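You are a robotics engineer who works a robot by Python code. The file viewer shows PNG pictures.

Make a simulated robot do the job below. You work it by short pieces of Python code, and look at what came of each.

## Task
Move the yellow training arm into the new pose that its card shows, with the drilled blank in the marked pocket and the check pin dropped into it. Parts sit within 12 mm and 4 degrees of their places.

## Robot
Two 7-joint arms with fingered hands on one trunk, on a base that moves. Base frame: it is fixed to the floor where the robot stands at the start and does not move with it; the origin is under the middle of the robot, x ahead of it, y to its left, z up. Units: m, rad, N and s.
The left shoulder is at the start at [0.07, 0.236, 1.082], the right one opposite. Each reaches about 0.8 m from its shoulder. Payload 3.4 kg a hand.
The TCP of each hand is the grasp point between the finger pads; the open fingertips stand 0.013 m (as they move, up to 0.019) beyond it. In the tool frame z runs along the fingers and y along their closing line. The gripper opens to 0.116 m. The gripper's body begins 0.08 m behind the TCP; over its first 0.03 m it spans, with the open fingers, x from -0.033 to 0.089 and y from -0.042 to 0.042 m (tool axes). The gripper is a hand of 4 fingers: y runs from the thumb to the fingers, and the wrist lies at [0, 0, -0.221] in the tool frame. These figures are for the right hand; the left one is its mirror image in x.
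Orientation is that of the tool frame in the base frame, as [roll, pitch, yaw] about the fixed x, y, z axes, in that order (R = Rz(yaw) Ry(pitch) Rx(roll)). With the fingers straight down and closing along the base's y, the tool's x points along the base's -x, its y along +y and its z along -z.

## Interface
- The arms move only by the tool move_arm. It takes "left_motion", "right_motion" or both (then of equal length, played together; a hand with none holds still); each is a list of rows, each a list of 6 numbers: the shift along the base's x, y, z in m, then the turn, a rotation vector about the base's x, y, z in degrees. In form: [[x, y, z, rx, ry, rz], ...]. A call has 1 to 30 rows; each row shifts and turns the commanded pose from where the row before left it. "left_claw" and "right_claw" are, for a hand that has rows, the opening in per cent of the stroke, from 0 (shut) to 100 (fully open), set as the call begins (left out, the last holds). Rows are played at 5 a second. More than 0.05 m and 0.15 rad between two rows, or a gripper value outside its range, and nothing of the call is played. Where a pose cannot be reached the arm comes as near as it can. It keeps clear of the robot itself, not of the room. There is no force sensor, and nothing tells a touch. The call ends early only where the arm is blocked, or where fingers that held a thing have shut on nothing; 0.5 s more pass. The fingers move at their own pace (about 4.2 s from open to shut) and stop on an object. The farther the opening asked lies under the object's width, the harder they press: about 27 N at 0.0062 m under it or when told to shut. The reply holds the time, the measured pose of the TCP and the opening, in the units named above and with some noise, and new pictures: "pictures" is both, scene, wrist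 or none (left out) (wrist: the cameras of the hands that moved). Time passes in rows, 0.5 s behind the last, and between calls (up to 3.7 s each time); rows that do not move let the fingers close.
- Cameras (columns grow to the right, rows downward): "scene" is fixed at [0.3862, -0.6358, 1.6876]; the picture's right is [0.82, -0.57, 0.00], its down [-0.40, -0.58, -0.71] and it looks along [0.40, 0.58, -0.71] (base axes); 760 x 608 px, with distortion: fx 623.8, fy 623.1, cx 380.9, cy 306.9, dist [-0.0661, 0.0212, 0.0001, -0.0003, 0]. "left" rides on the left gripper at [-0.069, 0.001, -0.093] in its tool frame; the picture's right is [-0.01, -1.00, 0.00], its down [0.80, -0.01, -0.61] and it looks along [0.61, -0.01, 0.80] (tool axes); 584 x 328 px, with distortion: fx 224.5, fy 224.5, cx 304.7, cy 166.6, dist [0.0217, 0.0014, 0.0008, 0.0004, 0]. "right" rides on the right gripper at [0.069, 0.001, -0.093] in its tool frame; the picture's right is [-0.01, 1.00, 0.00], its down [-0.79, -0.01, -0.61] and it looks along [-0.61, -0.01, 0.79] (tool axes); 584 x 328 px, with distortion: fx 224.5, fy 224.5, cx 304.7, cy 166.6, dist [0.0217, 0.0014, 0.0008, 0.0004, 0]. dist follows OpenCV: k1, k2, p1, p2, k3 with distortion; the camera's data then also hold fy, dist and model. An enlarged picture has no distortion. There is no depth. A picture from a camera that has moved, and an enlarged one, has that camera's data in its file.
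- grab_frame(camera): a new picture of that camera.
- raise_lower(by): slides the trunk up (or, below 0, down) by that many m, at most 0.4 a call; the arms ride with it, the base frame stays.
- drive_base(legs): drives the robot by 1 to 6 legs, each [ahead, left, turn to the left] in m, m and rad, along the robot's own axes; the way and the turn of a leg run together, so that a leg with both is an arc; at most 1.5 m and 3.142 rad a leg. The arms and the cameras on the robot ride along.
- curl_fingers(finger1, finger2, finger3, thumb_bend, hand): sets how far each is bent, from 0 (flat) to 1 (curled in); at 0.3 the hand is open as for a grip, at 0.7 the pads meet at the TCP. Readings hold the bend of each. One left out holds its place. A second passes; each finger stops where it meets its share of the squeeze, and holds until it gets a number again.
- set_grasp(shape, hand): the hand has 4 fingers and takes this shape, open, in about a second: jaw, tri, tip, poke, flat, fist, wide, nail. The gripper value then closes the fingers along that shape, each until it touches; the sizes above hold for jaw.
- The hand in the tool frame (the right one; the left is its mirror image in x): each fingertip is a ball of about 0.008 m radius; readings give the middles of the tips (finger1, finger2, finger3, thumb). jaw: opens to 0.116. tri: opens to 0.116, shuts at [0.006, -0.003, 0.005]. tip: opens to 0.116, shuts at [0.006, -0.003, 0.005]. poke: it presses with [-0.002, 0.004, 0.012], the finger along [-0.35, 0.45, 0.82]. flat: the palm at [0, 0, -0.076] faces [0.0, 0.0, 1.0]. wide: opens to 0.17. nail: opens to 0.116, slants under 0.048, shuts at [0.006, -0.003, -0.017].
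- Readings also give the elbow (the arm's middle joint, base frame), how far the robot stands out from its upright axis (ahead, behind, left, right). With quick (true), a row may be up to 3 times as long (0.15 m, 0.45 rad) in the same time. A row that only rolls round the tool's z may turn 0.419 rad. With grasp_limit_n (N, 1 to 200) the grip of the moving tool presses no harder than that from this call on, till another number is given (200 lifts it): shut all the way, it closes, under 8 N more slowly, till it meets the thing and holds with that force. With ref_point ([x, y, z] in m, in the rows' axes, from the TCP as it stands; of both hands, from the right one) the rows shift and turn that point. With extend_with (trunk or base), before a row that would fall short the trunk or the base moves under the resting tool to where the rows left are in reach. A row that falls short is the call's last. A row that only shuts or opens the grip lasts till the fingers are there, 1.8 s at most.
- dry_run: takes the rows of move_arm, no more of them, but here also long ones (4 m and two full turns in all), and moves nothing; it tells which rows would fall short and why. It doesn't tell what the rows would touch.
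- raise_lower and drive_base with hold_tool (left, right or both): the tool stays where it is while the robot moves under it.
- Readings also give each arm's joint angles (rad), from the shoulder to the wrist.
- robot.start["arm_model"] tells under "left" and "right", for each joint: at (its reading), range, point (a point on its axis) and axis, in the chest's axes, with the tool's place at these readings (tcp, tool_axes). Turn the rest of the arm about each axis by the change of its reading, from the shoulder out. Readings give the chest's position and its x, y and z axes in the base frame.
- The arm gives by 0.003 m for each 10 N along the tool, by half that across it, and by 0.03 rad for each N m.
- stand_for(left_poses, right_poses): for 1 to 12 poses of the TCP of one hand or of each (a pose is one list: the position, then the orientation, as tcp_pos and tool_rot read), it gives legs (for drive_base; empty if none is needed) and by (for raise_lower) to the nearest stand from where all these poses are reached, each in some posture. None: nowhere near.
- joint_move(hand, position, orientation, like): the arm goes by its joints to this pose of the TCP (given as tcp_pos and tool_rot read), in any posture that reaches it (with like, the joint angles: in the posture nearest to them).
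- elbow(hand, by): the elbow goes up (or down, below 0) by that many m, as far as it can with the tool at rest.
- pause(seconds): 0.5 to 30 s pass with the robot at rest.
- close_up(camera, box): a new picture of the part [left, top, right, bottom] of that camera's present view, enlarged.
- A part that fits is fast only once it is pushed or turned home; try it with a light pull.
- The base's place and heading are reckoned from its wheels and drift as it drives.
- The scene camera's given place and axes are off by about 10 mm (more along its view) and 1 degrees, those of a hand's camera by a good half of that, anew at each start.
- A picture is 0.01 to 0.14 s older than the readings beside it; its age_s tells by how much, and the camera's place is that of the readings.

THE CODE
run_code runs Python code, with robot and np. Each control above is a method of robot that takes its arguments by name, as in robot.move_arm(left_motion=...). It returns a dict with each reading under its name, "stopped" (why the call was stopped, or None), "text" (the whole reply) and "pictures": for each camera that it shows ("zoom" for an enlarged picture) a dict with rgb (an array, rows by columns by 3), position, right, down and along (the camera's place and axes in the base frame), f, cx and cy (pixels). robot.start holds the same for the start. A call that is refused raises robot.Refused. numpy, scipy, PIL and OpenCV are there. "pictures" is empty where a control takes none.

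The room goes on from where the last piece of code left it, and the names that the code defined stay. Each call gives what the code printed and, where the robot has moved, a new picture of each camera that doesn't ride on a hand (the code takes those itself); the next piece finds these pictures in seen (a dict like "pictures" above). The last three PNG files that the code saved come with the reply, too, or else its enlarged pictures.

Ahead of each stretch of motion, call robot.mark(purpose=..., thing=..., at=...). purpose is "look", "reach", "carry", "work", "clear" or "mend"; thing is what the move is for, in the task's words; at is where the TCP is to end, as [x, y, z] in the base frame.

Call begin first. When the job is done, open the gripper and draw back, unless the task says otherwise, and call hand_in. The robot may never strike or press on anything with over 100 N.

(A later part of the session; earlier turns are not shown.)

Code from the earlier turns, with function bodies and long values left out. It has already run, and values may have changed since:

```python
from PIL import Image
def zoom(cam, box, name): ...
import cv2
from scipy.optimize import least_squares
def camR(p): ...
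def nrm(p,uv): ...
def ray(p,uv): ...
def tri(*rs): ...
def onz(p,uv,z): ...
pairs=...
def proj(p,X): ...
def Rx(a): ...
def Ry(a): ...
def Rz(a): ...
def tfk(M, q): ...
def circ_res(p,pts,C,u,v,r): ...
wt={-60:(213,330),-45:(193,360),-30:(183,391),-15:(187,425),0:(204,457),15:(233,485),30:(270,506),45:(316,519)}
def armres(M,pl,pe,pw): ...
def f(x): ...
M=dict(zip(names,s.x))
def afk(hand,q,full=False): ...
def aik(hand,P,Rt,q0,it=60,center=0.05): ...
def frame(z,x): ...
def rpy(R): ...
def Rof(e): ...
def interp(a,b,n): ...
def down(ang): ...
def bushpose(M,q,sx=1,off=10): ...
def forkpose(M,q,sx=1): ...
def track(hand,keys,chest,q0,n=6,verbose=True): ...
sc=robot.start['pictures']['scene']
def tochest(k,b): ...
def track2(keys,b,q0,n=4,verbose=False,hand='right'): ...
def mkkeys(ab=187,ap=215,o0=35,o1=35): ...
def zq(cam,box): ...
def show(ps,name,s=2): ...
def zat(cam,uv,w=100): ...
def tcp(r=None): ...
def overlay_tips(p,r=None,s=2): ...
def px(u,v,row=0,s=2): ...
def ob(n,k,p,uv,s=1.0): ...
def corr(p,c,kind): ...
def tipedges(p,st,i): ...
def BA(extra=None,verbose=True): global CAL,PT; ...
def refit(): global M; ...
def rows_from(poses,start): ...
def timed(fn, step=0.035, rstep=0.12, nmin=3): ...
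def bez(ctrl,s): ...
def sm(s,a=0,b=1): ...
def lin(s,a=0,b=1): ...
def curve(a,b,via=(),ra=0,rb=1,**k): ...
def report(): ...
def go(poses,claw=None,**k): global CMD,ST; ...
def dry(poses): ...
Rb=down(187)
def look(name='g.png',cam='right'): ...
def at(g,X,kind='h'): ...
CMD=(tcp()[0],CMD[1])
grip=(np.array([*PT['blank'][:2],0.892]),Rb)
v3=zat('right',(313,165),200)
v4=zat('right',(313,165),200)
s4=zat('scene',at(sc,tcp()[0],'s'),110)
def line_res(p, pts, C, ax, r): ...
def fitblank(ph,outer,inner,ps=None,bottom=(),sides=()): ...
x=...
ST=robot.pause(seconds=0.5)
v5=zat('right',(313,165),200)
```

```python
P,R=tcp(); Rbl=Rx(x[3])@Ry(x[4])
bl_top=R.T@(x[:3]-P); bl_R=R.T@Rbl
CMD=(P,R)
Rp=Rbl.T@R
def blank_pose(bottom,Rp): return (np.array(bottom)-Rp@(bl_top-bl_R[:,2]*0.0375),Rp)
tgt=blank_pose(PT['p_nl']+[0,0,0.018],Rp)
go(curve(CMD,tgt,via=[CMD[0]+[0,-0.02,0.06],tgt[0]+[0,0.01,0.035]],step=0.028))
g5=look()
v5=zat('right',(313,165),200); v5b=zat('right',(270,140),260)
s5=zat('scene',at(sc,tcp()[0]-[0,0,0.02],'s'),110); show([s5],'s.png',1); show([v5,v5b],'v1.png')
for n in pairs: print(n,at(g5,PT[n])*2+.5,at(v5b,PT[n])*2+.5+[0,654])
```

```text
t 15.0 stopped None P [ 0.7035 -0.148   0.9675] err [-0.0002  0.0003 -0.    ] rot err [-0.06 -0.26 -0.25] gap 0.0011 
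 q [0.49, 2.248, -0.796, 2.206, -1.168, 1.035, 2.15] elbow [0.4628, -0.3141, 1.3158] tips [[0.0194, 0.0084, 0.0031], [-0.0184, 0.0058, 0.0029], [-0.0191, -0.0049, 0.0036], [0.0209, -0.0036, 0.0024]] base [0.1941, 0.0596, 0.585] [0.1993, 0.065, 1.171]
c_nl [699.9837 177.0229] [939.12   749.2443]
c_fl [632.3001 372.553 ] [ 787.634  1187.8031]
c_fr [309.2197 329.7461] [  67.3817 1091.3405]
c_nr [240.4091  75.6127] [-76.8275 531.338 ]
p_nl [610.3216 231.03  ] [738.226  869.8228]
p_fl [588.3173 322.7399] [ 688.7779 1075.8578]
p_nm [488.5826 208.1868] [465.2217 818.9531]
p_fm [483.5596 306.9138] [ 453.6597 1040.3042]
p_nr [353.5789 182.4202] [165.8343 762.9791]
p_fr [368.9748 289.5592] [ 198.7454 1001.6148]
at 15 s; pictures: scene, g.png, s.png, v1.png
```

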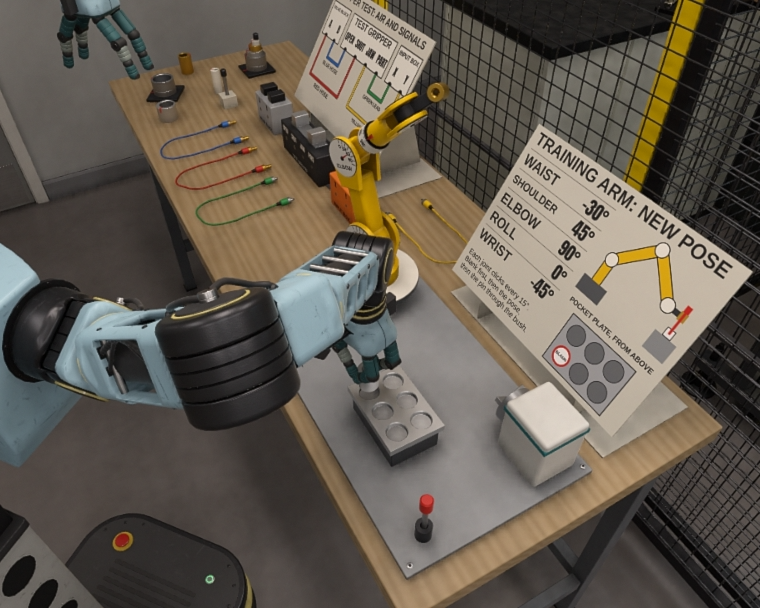

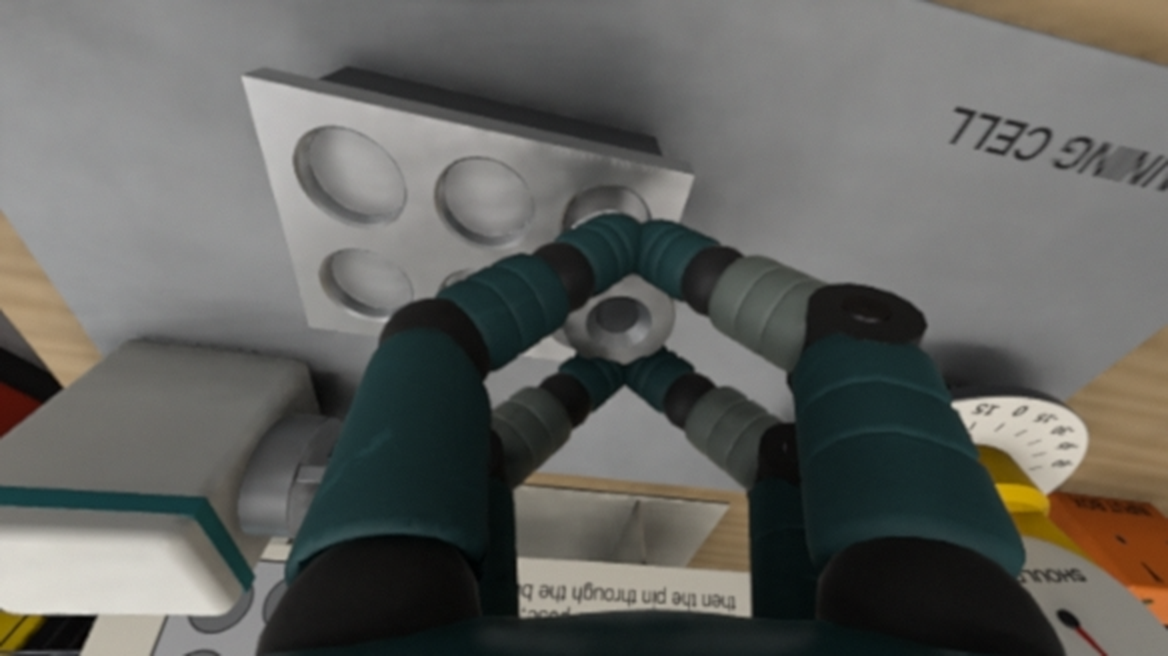

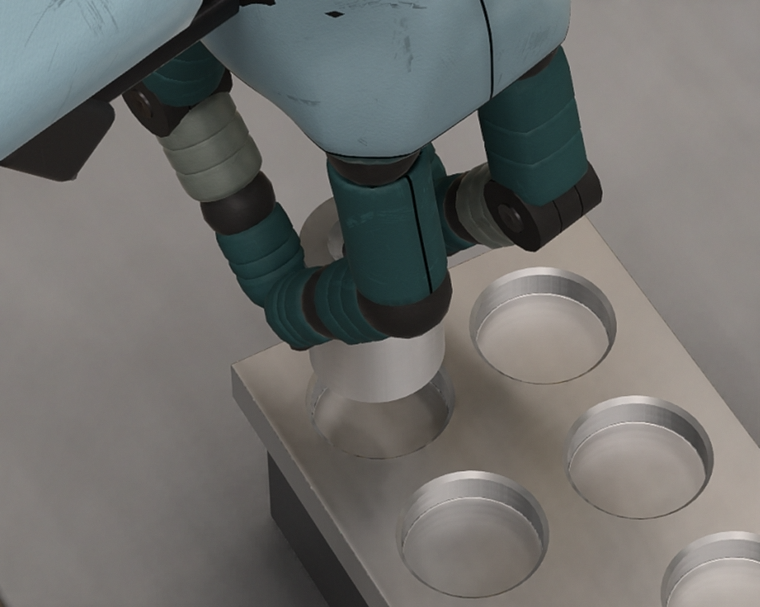

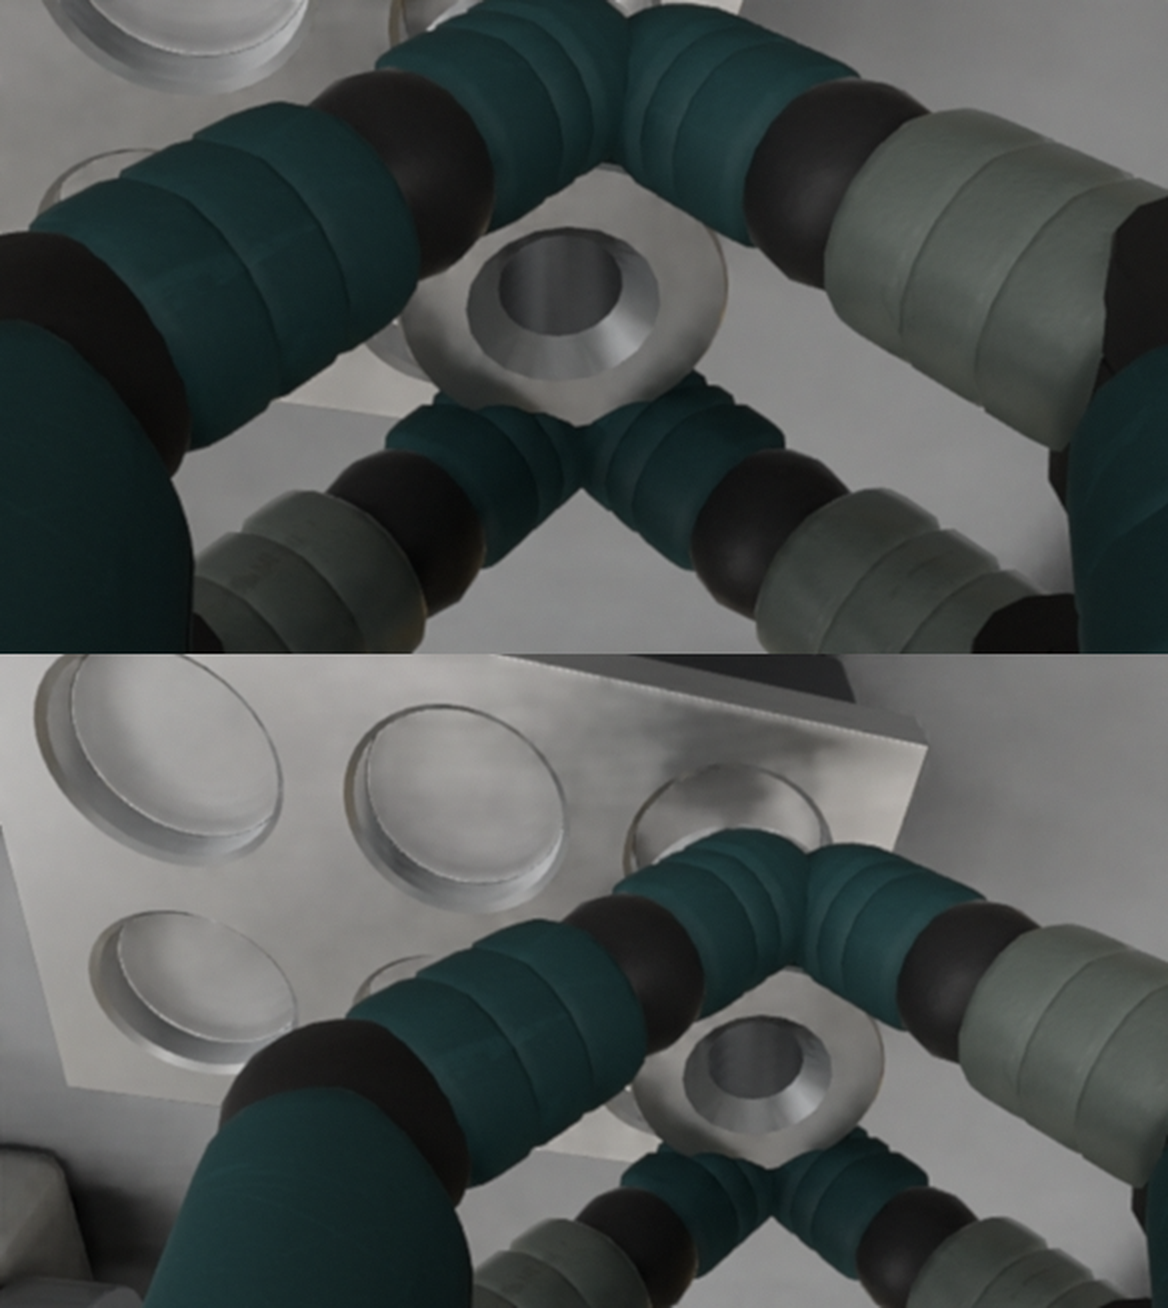

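```python
def circ_on(p,pts,z):
    X=np.array([onz(p,uv,z)[:2] for uv in pts]); A=np.c_[2*X,np.ones(len(X))]; s=np.linalg.lstsq(A,(X**2).sum(1),rcond=None)[0]
    return np.array([s[0],s[1],z]),np.sqrt(s[2]+s[0]**2+s[1]**2)
ob('c_nl','h',v5b,px(928,745,1),1.0); ob('c_fr','h',v5b,px(68,1086,1),1.0); ob('c_nr','h',g5,px(241,76),0.6)
ph=corr(v5b,CAL,'h')
for n,pts in {'p_nm':[(344,790),(440,704),(570,820),(485,913),(378,870),(535,745)],'p_nr':[(34,715),(283,783),(205,864),(80,808),(240,690),(65,655)]}.items():
    C,rr=circ_on(ph,[px(*a,1) for a in pts],PT['p_nl'][2]); print(n,C,rr); ob(n,'h',v5b,proj(ph,C)[0],1.0)
ob('shub','h',g5,px(1067,618),1.0)
BA(); refit()
ph=corr(v5b,CAL,'h'); print(circ_on(ph,[px(*a,1) for a in [(624,860),(650,797),(730,763),(795,785),(829,835)]],PT['p_nl'][2]))
x=fitblank(corr(v5,CAL,'h'),[px(*a) for a in ((402,315),(728,285),(413,360),(440,393),(700,368),(715,235),(608,163))],[px(*a) for a in ((467,305),(660,300),(565,227),(562,381),(495,252),(632,250),(493,360),(632,357))],corr(s5,CAL,'s'),[(375,403),(330,388),(420,390)],[(309,352),(445,340),(300,245)])
print('bottom',x[:3]-(Rx(x[3])@Ry(x[4]))[:,2]*0.0375,'pocket',PT['p_nl'])
```

```text
p_nm [ 0.6969 -0.1921  0.9163] 0.016375653061459633
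p_nr [ 0.6921 -0.2329  0.9163] 0.01630221773894741
cost 15.315471439115756 cal [-0.0019  0.0076  0.0029 -0.0014  0.0028  0.01   -0.0045  0.0023 -0.0038  0.006   0.0011  0.0007  0.0022  0.0001  0.002 ] sd [0.0023 0.0024 0.0015 0.0023 0.0022 0.0024 0.0004 0.0006 0.0011 0.001  0.0018 0.0022 0.0013 0.0027 0.0037]
T1 [0.6893 0.1422 0.8617] [0.001  0.0012 0.0022]
blank [0.7255 0.0515 0.899 ] [0.0008 0.0004 0.0014]
bush [ 0.9014 -0.0307  1.2942] [0.0013 0.0008 0.0012]
c_fl [ 0.7706 -0.1327  0.915 ] [0.0008 0.0005 0.0011]
c_fr [ 0.7561 -0.2653  0.9147] [0.0009 0.0005 0.0012]
c_nl [ 0.6801 -0.1238  0.915 ] [0.0007 0.0004 0.0012]
c_nr [ 0.666  -0.2558  0.9148] [0.0008 0.0006 0.0012]
ehub [0.8344 0.1117 1.1451] [0.0013 0.0009 0.0016]
p_fl [ 0.7436 -0.1548  0.9149] [0.0009 0.0006 0.0012]
p_fm [ 0.739  -0.1965  0.9149] [0.0009 0.0006 0.0012]
p_fr [ 0.7344 -0.2383  0.9149] [0.0009 0.0006 0.0012]
p_nl [ 0.702  -0.1504  0.9149] [0.0008 0.0006 0.0012]
p_nm [ 0.6974 -0.1922  0.915 ] [0.0008 0.0004 0.0012]
p_nr [ 0.6928 -0.2337  0.9149] [0.0008 0.0005 0.0012]
pintop [ 0.6452 -0.3611  0.9607] [0.0011 0.0008 0.0019]
rtip [0.8486 0.0588 1.1984] [0.0014 0.0008 0.0014]
screw [ 0.6035 -0.385   0.864 ] [0.0011 0.0008 0.0017]
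screw2 [0.6653 0.1859 0.8641] [0.0009 0.001  0.0017]
shub [0.8378 0.0713 0.989 ] [0.001  0.0008 0.0013]
wt0 [0.8074 0.0824 0.9065] [0.001  0.0007 0.0013]
[] [ 0.5832 -1.0312 -0.2287  0.0696 -0.5627  0.8078 -0.2845  0.0907]
42.04826730708393 {'bx': 0.8672, 'by': 0.075, 'yaw': -6.5715, 'zd': 0.9071, 'rd': 0.0842, 'rt': 0.0606, 'zs': 0.9906, 'L1': 0.1589, 'L2': 0.1606, 'L3': 0.0536, 'ws': 0.0307, 'we': 0.0264, 'ww': 0.0205, 'hb': 0.0083, 'rs': 0.0376, 're': 0.0316, 'rb': -0.012, 'q4': 29.9845, 'rw': 0.0251}
goal bush [ 0.7006 -0.1496  0.9894] pocket [ 0.702  -0.1504  0.9149]
(array([ 0.7018, -0.1511,  0.9149]), np.float64(0.016308709907503507))
top-TCP [-0.0024 -0.0014  0.0018] tilt [-0.1363 -1.908 ] bottom-TCP [-0.0012 -0.0014 -0.0357] [-2.  -0.7  0.2  0.8 -0.2  0.4  1.6  0.1 -0.2 -0.5 -0.4 -0.1 -1.5  0.3  0.2 -0.  -0.2  0.2  1.1  0.4  0.1]
bottom [ 0.7023 -0.1494  0.9318] pocket [ 0.702  -0.1504  0.9149]
at 15 s; pictures: none, as the robot has not moved
```

```python
P=tcp()[0]; CMD=(P,CMD[1])
tgt=(P+[0.0,-0.0014,-0.0245],CMD[1])
go(curve(CMD,tgt,via=[tgt[0]+[0,0,0.018]],step=0.007))
s6=zat('scene',at(sc,PT['p_nl']+[0,0,0.02],'s'),110); show([s6],'s.png',1)
v6=zat('right',(313,165),200); v6b=zat('right',(305,125),140); show([v6,v6b],'v1.png')
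```

```text
t 16.5 stopped None P [ 0.704  -0.1492  0.9427] err [ 0.0005  0.0002 -0.0003] rot err [-0.17 -0.27 -0.25] gap 0.0011 
 q [0.449, 2.217, -0.831, 2.208, -1.225, 0.97, 2.176] elbow [0.4711, -0.3142, 1.3147] tips [[0.0194, 0.0084, 0.0031], [-0.0184, 0.0058, 0.0029], [-0.0191, -0.0049, 0.0036], [0.0196, -0.0033, 0.0035]] base [0.1941, 0.0597, 0.585] [0.199, 0.0651, 1.1711]
at 16 s; pictures: scene, s.png, v1.png
```

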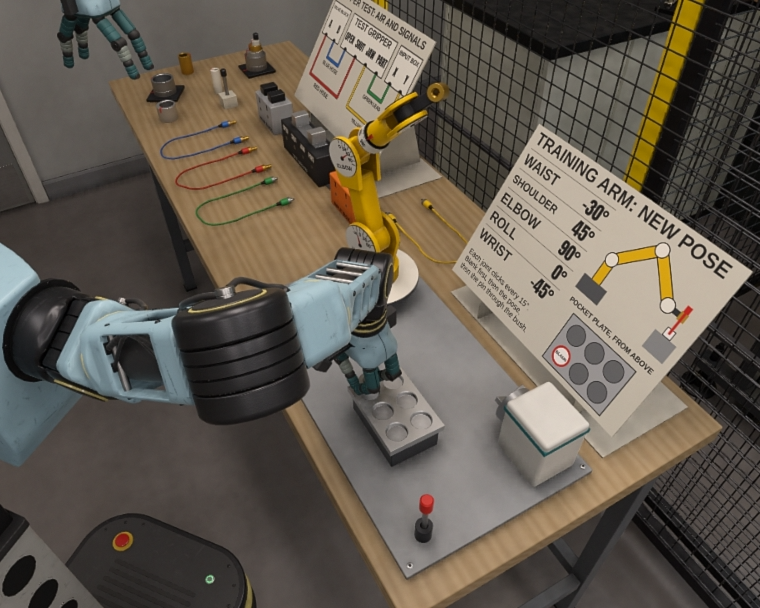

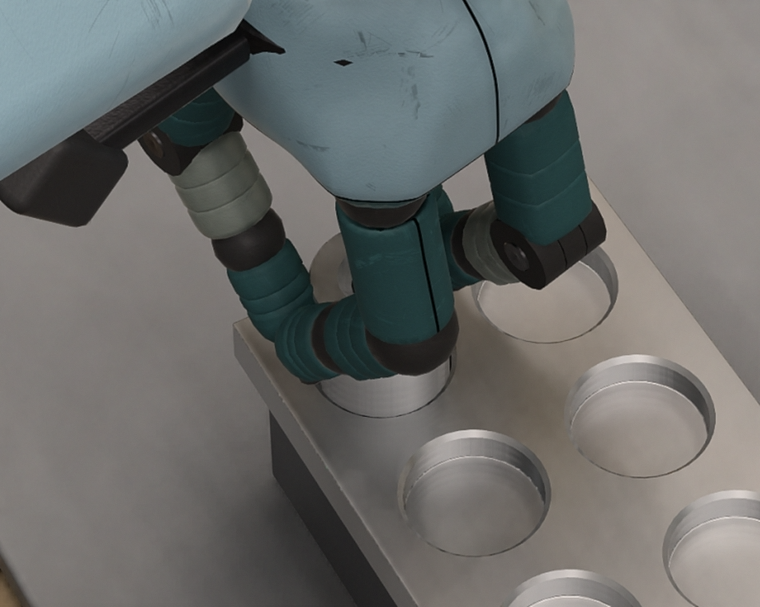

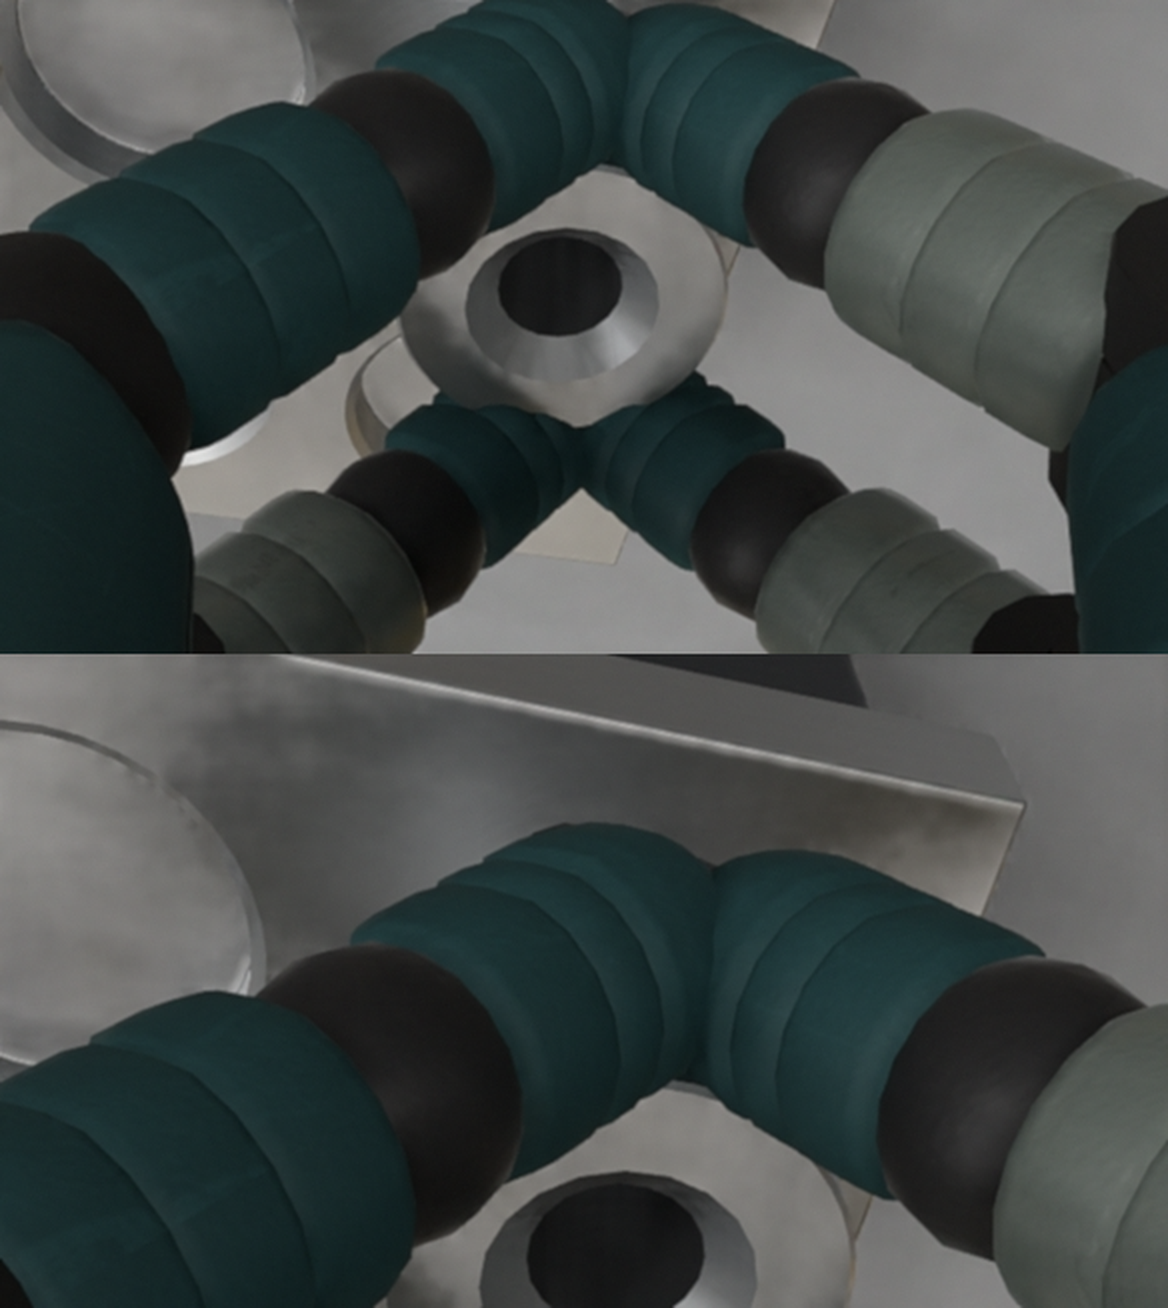

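```python
def refit2():
    global M
    M.update(hb=0.012,ws=0.0312,we=0.0275)
    nm=['bx','by','yaw','zs','L1','L2','L3']
    def f(x):
        m=dict(M); m.update(zip(nm,x)); F=tfk(m,[15,-15,60,90,30]); r=[]
        r+=list((F['S']-F['R0'][:,1]*m['ws']-PT['shub'])/0.001)+list((F['E']-F['R0'][:,1]*m['we']-PT['ehub'])/0.001)+list((F['B']-F['R4'][:,0]*m['hb']-PT['bush'])/0.001)
        for a in wt: r+=list((np.array([m['bx'],m['by']])+Rz(m['yaw']+180+a)[:2,0]*0.0608-PT[f'wt{a}'][:2])/0.002)
        r+=list((tfk(m,[-30,45,90,0,-45])['B']-PT['p_nl'])[:2]/0.0005)
        r+=[(m['L1']-0.16)/0.001,(m['L2']-0.16)/0.001,(m['L3']-0.055)/0.001]
        return np.array(r)
    s=least_squares(f,[M[n] for n in nm]); M.update(zip(nm,map(float,s.x))); print({k:round(M[k],4) for k in nm},s.fun.round(1))
refit2()
def hand_spheres(pose,gap):
    P,R=pose; S=[]; yt=gap/2+0.008; yk=0.052+0.22*gap
    for sx in (-0.019,0.019):
        for sy in (-1,1):
            ch=[np.array([sx,sy*yt,0.005]),np.array([sx,sy*yk,-0.035]),np.array([sx,sy*0.035,-0.08])]
            for t in np.linspace(0,1,6): S.append((ch[0]+(ch[1]-ch[0])*t,0.0085+0.003*t)); S.append((ch[1]+(ch[2]-ch[1])*t,0.012))
    for sx in (-0.02,0,0.02):
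        for sy in (-0.028,0,0.028): S.append((np.array([sx,sy,-0.092]),0.016))
    for z in (-0.13,-0.17,-0.22): S.append((np.array([0,0,z]),0.05))
    for sy in (-0.012,0.012): S.append((np.array([0.075,sy,-0.1]),0.018))
    return np.array([P+R@s[0] for s in S]),np.array([s[1] for s in S])
def arm_pts(q):
    F=tfk(M,q); S=[]
    for t in np.linspace(0,1,9): S.append((F['S']+(F['E']-F['S'])*t,0.032)); S.append((F['E']+(F['W']-F['E'])*t*0.78,0.026 if t<0.7 else 0.021))
    S+= [(F['S'],0.053),(F['E'],0.044),(F['B'],0.015),((F['B']+F['W'])/2,0.012)]
    for a in range(0,360,20):
        for sy in (-0.016,0.016):
            for rr in (0.0235,0.012): S.append((F['W']+F['R3']@(Ry(a)@[rr,0,0]+[0,sy,0]),0.004))
    S.append((PT['p_nl']+[0,0,0.015],0.021))
    return np.array([s[0] for s in S]),np.array([s[1] for s in S])
def clear(poses,q,gap):
    B,rb=arm_pts(q); out=[]
    for p in poses:
        A,ra=hand_spheres(p,gap); out.append((np.linalg.norm(A[:,None]-B[None],axis=2)-ra[:,None]-rb[None]).min())
    return np.round(np.array(out)*1000).astype(int)
Q0=[15,-15,60,90]
def pinchpose(w,a):
    F=tfk(M,Q0+[w]); Rr=F['R3']@Ry(a); R=frame(Rr[:,0],Rr[:,2]); return (F['B']-R@np.array([-0.019,0,0.004]),R)
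F=tfk(M,Q0+[30]); b0=pinchpose(30,58); pre=(b0[0]-0.05*F['R4'][:,0],b0[1]); print(b0[0],pre[0])
path=curve(CMD,pre,via=[CMD[0]+[0,0,0.2],pre[0]-0.1*F['R4'][:,0]+[0,-0.02,-0.03]],ra=0.08,step=0.045,rstep=0.14)
print(len(path),clear(path,Q0+[30],0.055))
inn=curve(pre,b0); turn=[pinchpose(30-75*s,58-58*s) for s in np.linspace(0,1,4)[1:]]
print(clear(inn,Q0+[30],0.055))
fk=[forkpose(M,q) for q in ([15,-15,60,90,-45],[10,0,67,68,-45],[0,15,75,45,-45],[-15,30,83,22,-45],[-30,45,90,0,-45])]
dry(path[1::2]+[b0]+turn+fk)
```

```text
{'bx': 0.8681, 'by': 0.0756, 'yaw': -6.3207, 'zs': 0.9896, 'L1': 0.1598, 'L2': 0.1598, 'L3': 0.0546} [-0.5 -0.4  0.6  0.3  0.7 -1.1 -0.1  0.8  0.5  0.4 -0.1  0.2 -0.   0.2 -0.2  0.1 -0.1  0.1 -0.1  0.  -0.1  0.2 -0.3  0.2 -0.3 -0.2 -0.2 -0.2 -0.2 -0.4]
[ 0.9262 -0.0314  1.2999] [ 0.8861 -0.0554  1.3176]
24 [ 16  39  60  80 100 119 139 158 147 130 116 102  90  79  72  68  65  62  55  48  43  38  35  34]
[31 19 13 12]
every row is in reach
right fingertips at the last pose, as now bent (base frame): [[0.722, -0.109, 0.975], [0.74, -0.089, 1.002], [0.748, -0.095, 1.002], [0.73, -0.116, 0.974]]
at 16 s; pictures: scene
```

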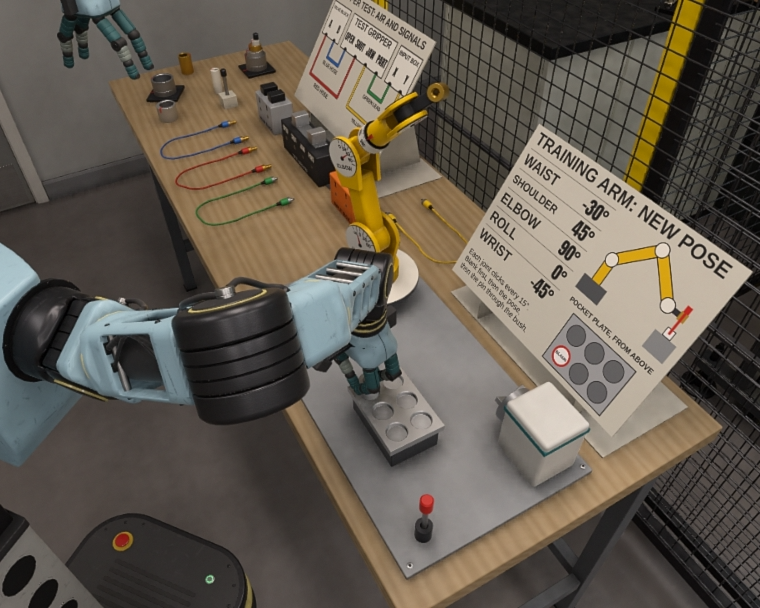

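```python
robot.mark(purpose='clear',thing='drilled blank',at=[float(v) for v in CMD[0]])
go([CMD],claw=22)
robot.mark(purpose='reach',thing="training arm's wrist link (bush)",at=[float(v) for v in b0[0]])
go(path,claw=48)
g7=look()
v7=zat('right',at(g7,PT['bush']),200); show([v7],'v1.png'); print(at(v7,PT['bush'])*2+.5)
s7=zat('scene',at(sc,PT['p_nl']+[0,0,0.02],'s'),110); show([s7],'s.png',1)
```

```text
t 17.9 stopped None P [ 0.7026 -0.1511  0.9425] err [-0.0009 -0.0017 -0.0005] rot err [-0.18 -0.16 -0.37] gap 0.0262 
 q [0.447, 2.215, -0.829, 2.208, -1.227, 0.97, 2.178] elbow [0.4716, -0.3141, 1.3128] tips [[0.0192, 0.0214, 0.0049], [-0.019, 0.0219, 0.0048], [-0.0188, -0.0203, 0.0044], [0.0179, -0.0215, 0.0055]] base [0.1941, 0.0596, 0.585] [0.199, 0.0651, 1.171]
t 23.6 stopped None P [ 0.8871 -0.0545  1.3185] err [0.001  0.0009 0.0009] rot err [-0.06  0.56  0.12] gap 0.0554 
 q [0.003, 1.988, 0.435, 1.236, -0.798, 1.292, -1.0] elbow [0.5416, -0.2833, 1.2935] tips [[0.0188, 0.036, 0.0057], [-0.019, 0.0349, 0.0054], [-0.0186, -0.0363, 0.0057], [0.0186, -0.0355, 0.0051]] base [0.1941, 0.0596, 0.585] [0.1996, 0.0651, 1.1714]
[585.3299 326.9553]
at 24 s; pictures: scene, g.png, v1.png, s.png
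```

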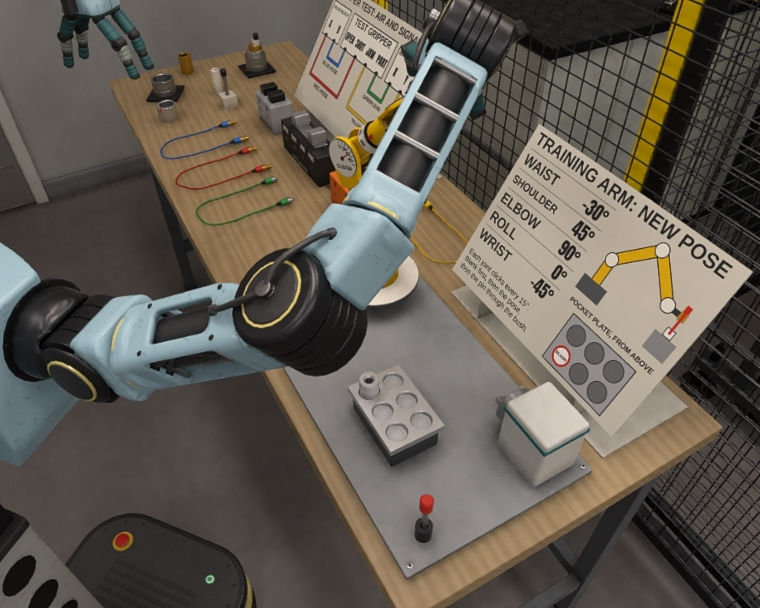

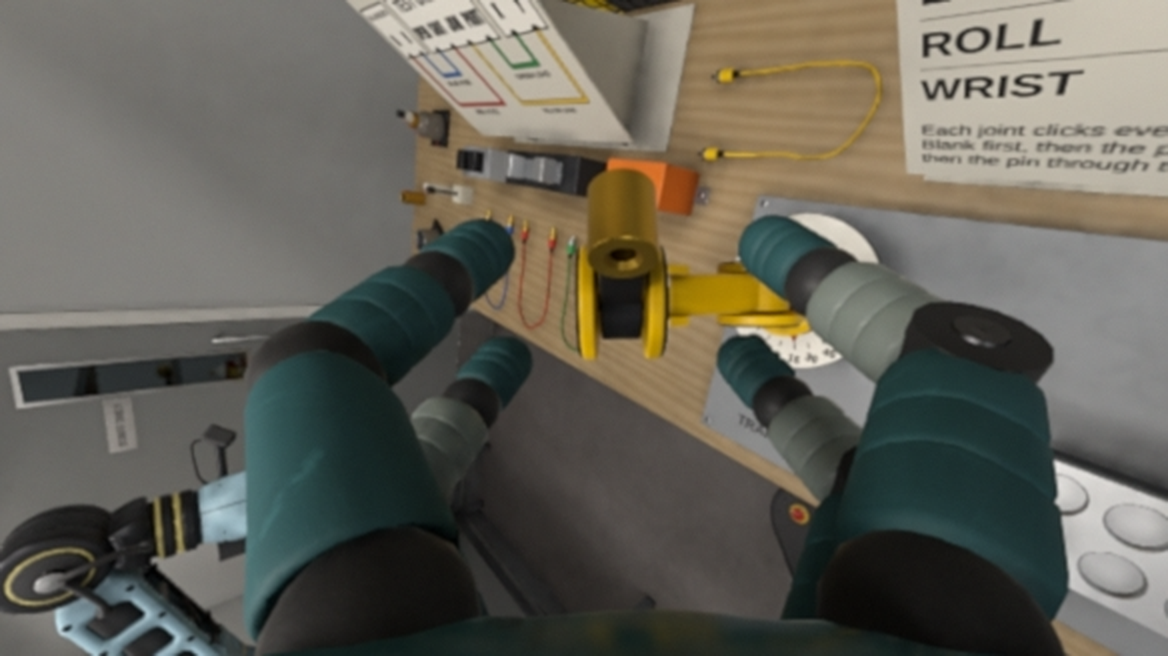

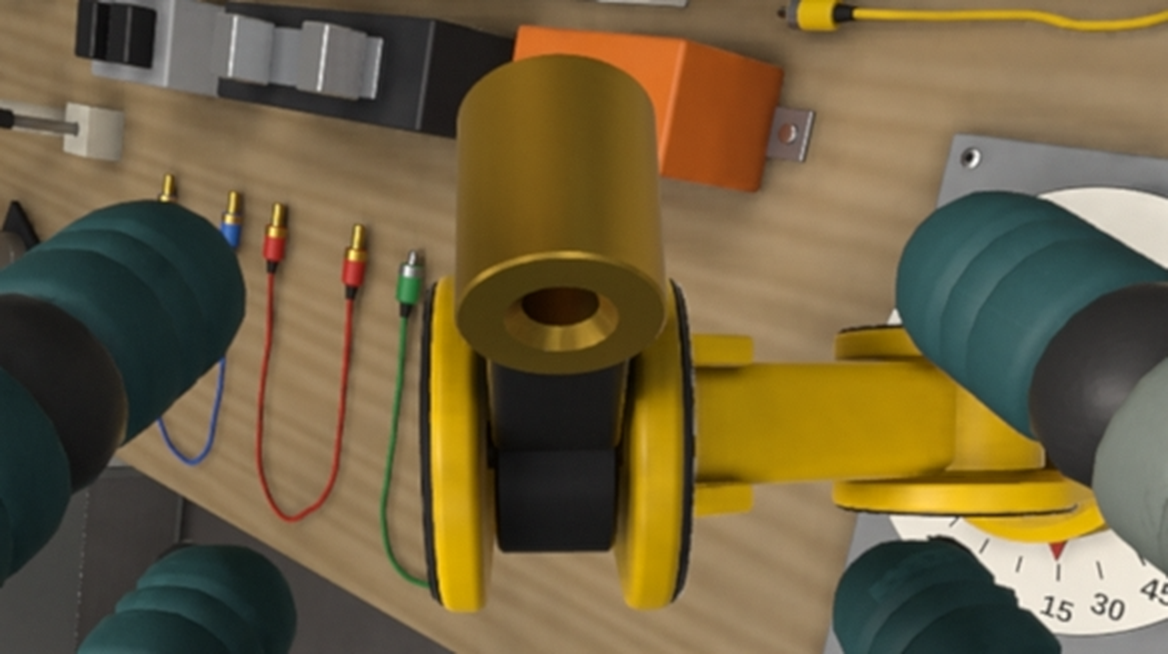

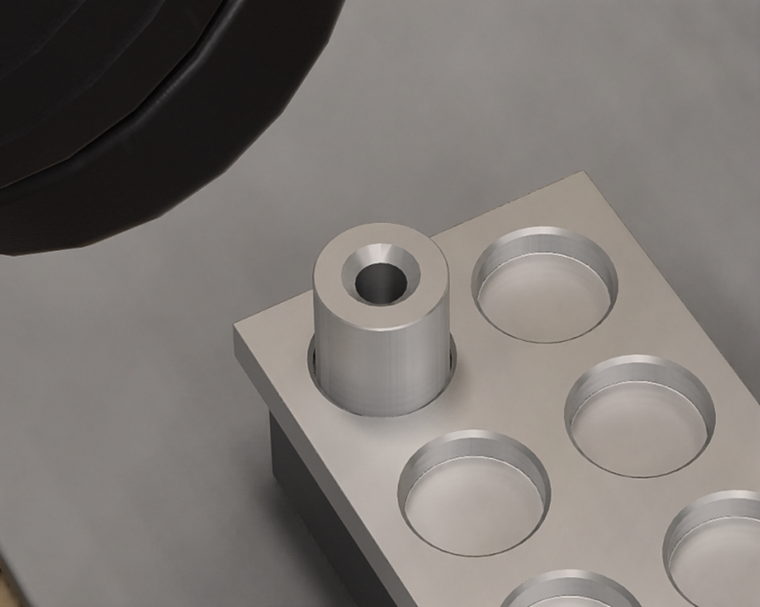

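```python
ob('bush','h',v7,px(560,320),1.2)
for a,uv in {15:(1059,572),30:(1101,570),0:(1020,563),-15:(984,546)}.items(): ob(f'wt{a}','h',v7,px(*uv),1.5)
BA(); refit2()
P,R=tcp(); print('bush in tool',R.T@(tfk(M,Q0+[30])['B']-P),R.T@(PT['bush']-P),'W',R.T@(tfk(M,Q0+[30])['W']-P))
def draw_arm(p,q,kind='h',s=2):
    p=corr(p,CAL,kind); im=cv2.resize(p['rgb'],None,fx=s,fy=s,interpolation=cv2.INTER_CUBIC); F=tfk(M,q); a=np.linspace(0,2*np.pi,60)
    def c(C,u,v,r):
        X=C+r*(np.outer(np.cos(a),u)+np.outer(np.sin(a),v))
        if ((X-p['position'])@p['along']).min()<0.01: return
        uv=proj(p,X); cv2.polylines(im,[((uv+0.5)*s-0.5).round().astype(np.int32)],True,(255,0,255),1)
    for sg in (-1,1):
        c(F['B']+sg*0.012*F['R4'][:,0],F['R4'][:,1],F['R4'][:,2],0.012); c(F['W']+sg*0.0195*F['R3'][:,1],F['R3'][:,0],F['R3'][:,2],0.0255)
    c(F['E']-0.0265*F['R0'][:,1],F['R0'][:,0],F['R0'][:,2],0.032); c(F['S']-0.0302*F['R0'][:,1],F['R0'][:,0],F['R0'][:,2],0.038)
    return im
Image.fromarray(draw_arm(v7,Q0+[30])).save('v1.png')
```

```text
cost 22.72200104192258 cal [-0.0065  0.0051  0.0018 -0.0024  0.0079  0.0077 -0.0038  0.0034 -0.0038  0.0049 -0.0013  0.0004  0.0019  0.0019  0.0008] sd [0.0013 0.0022 0.0013 0.0021 0.0013 0.0018 0.0003 0.0004 0.0009 0.0008 0.0011 0.0017 0.0012 0.0026 0.0037]
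T1 [0.6909 0.143  0.8614] [0.0006 0.0011 0.002 ]
blank [0.7269 0.052  0.8992] [0.0005 0.0004 0.0012]
bush [ 0.9007 -0.0297  1.2962] [0.0003 0.0006 0.0008]
c_fl [ 0.7717 -0.1324  0.9161] [0.0006 0.0005 0.0009]
c_fr [ 0.7571 -0.2649  0.9158] [0.0007 0.0005 0.0009]
c_nl [ 0.681  -0.1235  0.916 ] [0.0005 0.0004 0.001 ]
c_nr [ 0.6668 -0.2553  0.9158] [0.0006 0.0005 0.001 ]
ehub [0.8347 0.112  1.1467] [0.0008 0.0008 0.0012]
p_fl [ 0.7446 -0.1544  0.916 ] [0.0007 0.0006 0.001 ]
p_fm [ 0.74   -0.1961  0.9159] [0.0007 0.0006 0.001 ]
p_fr [ 0.7353 -0.2378  0.9159] [0.0008 0.0006 0.001 ]
p_nl [ 0.7029 -0.15    0.9159] [0.0007 0.0006 0.001 ]
p_nm [ 0.6983 -0.1918  0.916 ] [0.0006 0.0004 0.001 ]
p_nr [ 0.6936 -0.2332  0.9159] [0.0006 0.0005 0.001 ]
pintop [ 0.6456 -0.3604  0.9619] [0.001  0.0008 0.0017]
rtip [0.8484 0.0592 1.2002] [0.0008 0.0007 0.001 ]
screw [ 0.6043 -0.3845  0.8642] [0.001  0.0008 0.0016]
screw2 [0.6668 0.1864 0.8643] [0.0005 0.001  0.0015]
shub [0.8392 0.0719 0.9897] [0.0006 0.0007 0.0011]
wt0 [0.8092 0.083  0.9067] [0.0006 0.0006 0.001 ]
[] [-0.4123 -1.7975 -0.2416  0.0748 -1.7476 -0.2102 -1.5268 -0.9001]
{'bx': 0.8691, 'by': 0.076, 'yaw': -6.3586, 'zs': 0.9907, 'L1': 0.1604, 'L2': 0.1599, 'L3': 0.0541} [-0.9 -0.6  1.1  1.   0.9 -1.   1.3  0.5 -0.1 -0.  -0.2 -0.2 -0.1 -0.2 -0.2 -0.2 -0.1 -0.3 -0.1 -0.3 -0.1 -0.2 -0.3 -0.2 -0.4 -0.3 -0.   0.4 -0.1 -0.9]
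bush in tool [ 0.0048 -0.0004  0.0474] [-0.0019 -0.0002  0.036 ] W [-0.0427 -0.0003  0.0732]
at 24 s; pictures: v1.png
```

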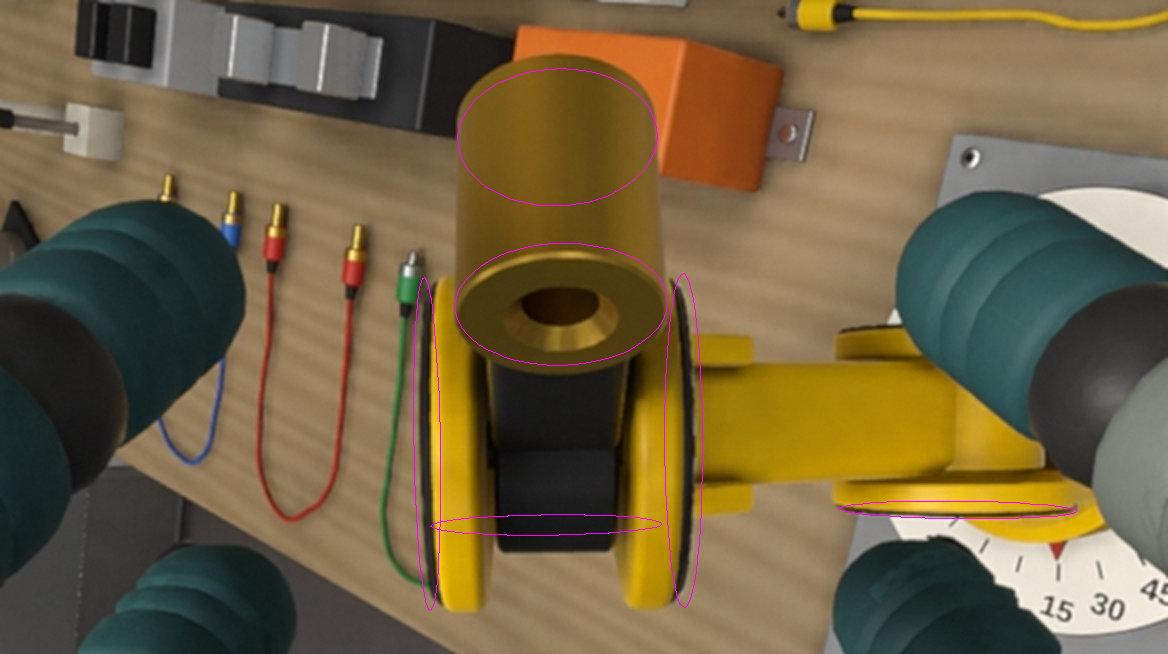

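```python
M['L3']=0.0548
b0=pinchpose(30,58); CMD=(tcp()[0],CMD[1])
go(curve(CMD,b0,step=0.018),claw=36)
go([CMD],claw=12,grasp_limit_n=27)
print(ST['right_bend'])
g8=look(); v8=zat('right',(313,180),200); Image.fromarray(draw_arm(v8,Q0+[30])).save('v1.png')
```

```text
t 25.0 stopped None P [ 0.9245 -0.0324  1.3008] err [-0.0028 -0.0013 -0.0011] rot err [-0.03  0.67  0.22] gap 0.0402 
 q [-0.236, 2.077, 0.497, 1.098, -0.675, 1.21, -1.1] elbow [0.5608, -0.2529, 1.3088] tips [[0.0183, 0.0288, 0.0052], [-0.0185, 0.0288, 0.0056], [-0.0181, -0.0289, 0.005], [0.0185, -0.0286, 0.0051]] base [0.1941, 0.0596, 0.585] [0.1995, 0.0635, 1.1722]
t 26.2 stopped None P [ 0.9248 -0.0317  1.3001] err [-0.0025 -0.0006 -0.0018] rot err [0.13 0.44 0.19] gap 0.0151 
 q [-0.232, 2.075, 0.496, 1.101, -0.679, 1.206, -1.1] elbow [0.559, -0.2572, 1.3045] tips [[0.02, 0.0124, 0.0041], [-0.0189, 0.0182, 0.0053], [-0.019, -0.018, 0.0056], [0.0175, -0.0157, 0.0046]] base [0.1941, 0.0597, 0.585] [0.1991, 0.0632, 1.1722]
[0.67, 0.63, 0.63, 0.65]
at 26 s; pictures: scene, g.png, v1.png
```

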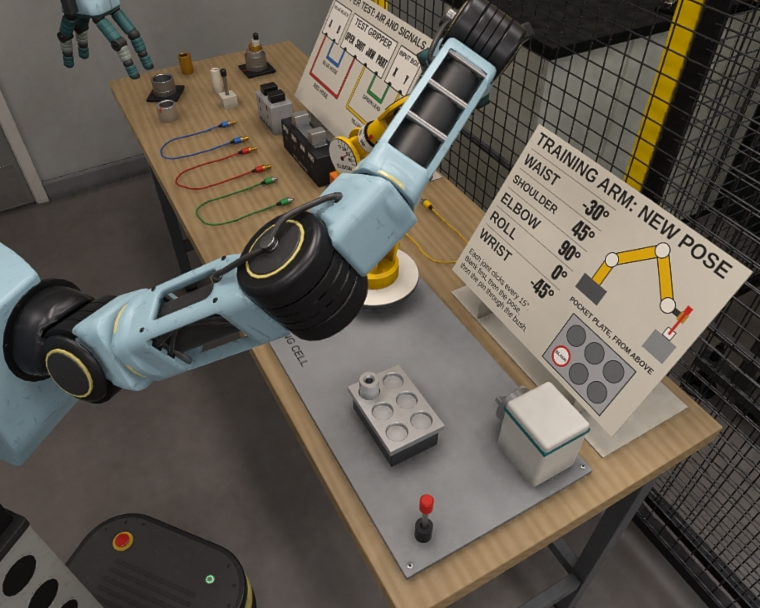

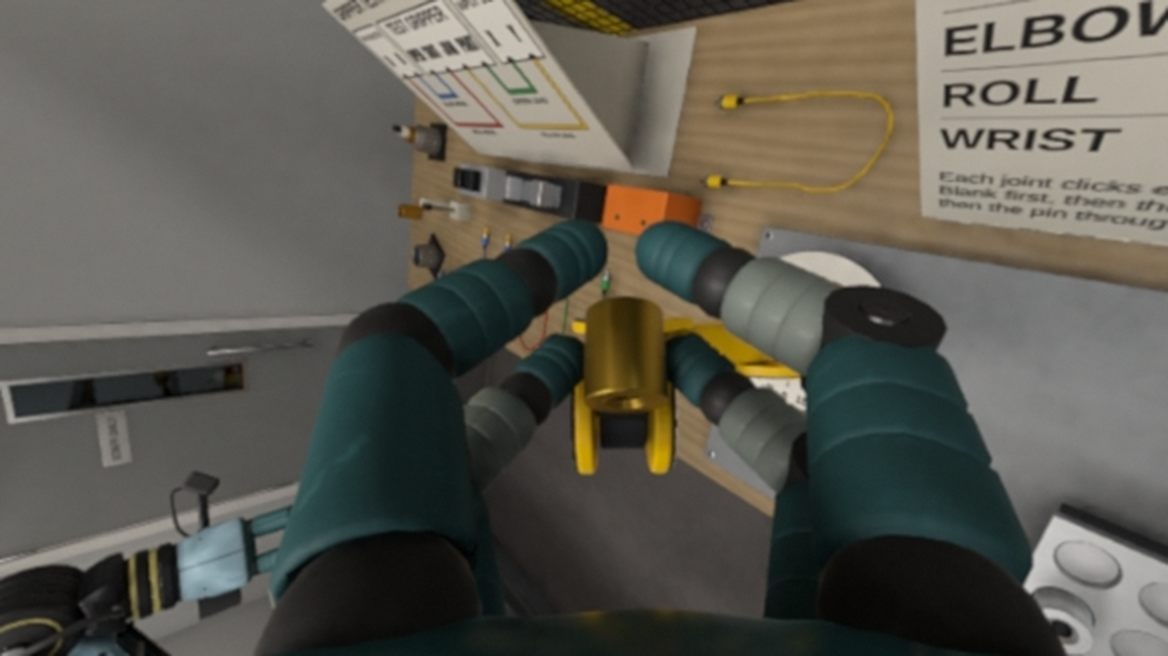

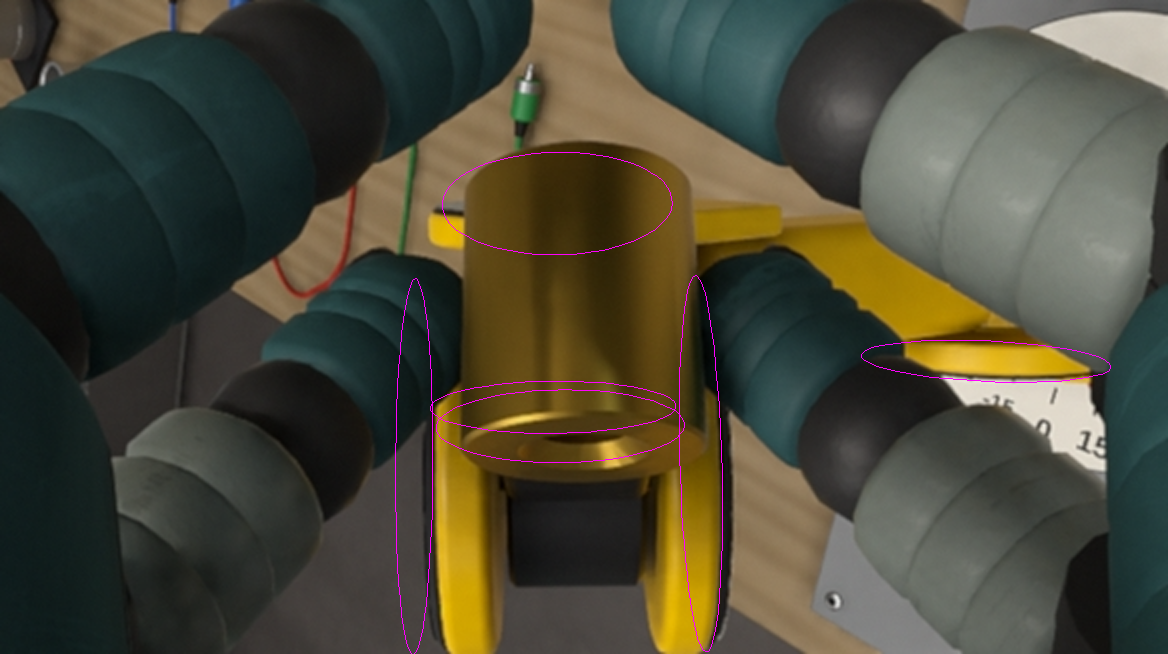

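```python
robot.mark(purpose='work',thing="training arm's wrist joint",at=[float(v) for v in pinchpose(-45,0)[0]])
ss=np.array([0.03,0.09,0.16,0.23,0.30,0.36,0.40])
go([pinchpose(30-75*s,58-58*s) for s in ss])
g9=look(); v9=zat('right',(313,180),240); Image.fromarray(draw_arm(v9,Q0+[0])).save('v1.png')
```

```text
t 28.2 stopped None P [ 0.8956 -0.0441  1.3086] err [ 0.0005  0.0003 -0.0016] rot err [0.13 0.37 0.33] gap 0.0146 
 q [0.583, 1.766, 0.017, 1.745, -1.452, 0.986, -0.508] elbow [0.5269, -0.3249, 1.2334] tips [[0.0188, 0.0151, 0.0051], [-0.0189, 0.0182, 0.0053], [-0.0189, -0.0171, 0.0055], [0.0175, -0.0157, 0.0046]] base [0.1941, 0.0596, 0.585] [0.1991, 0.0632, 1.1718]
at 28 s; pictures: scene, g.png, v1.png
```

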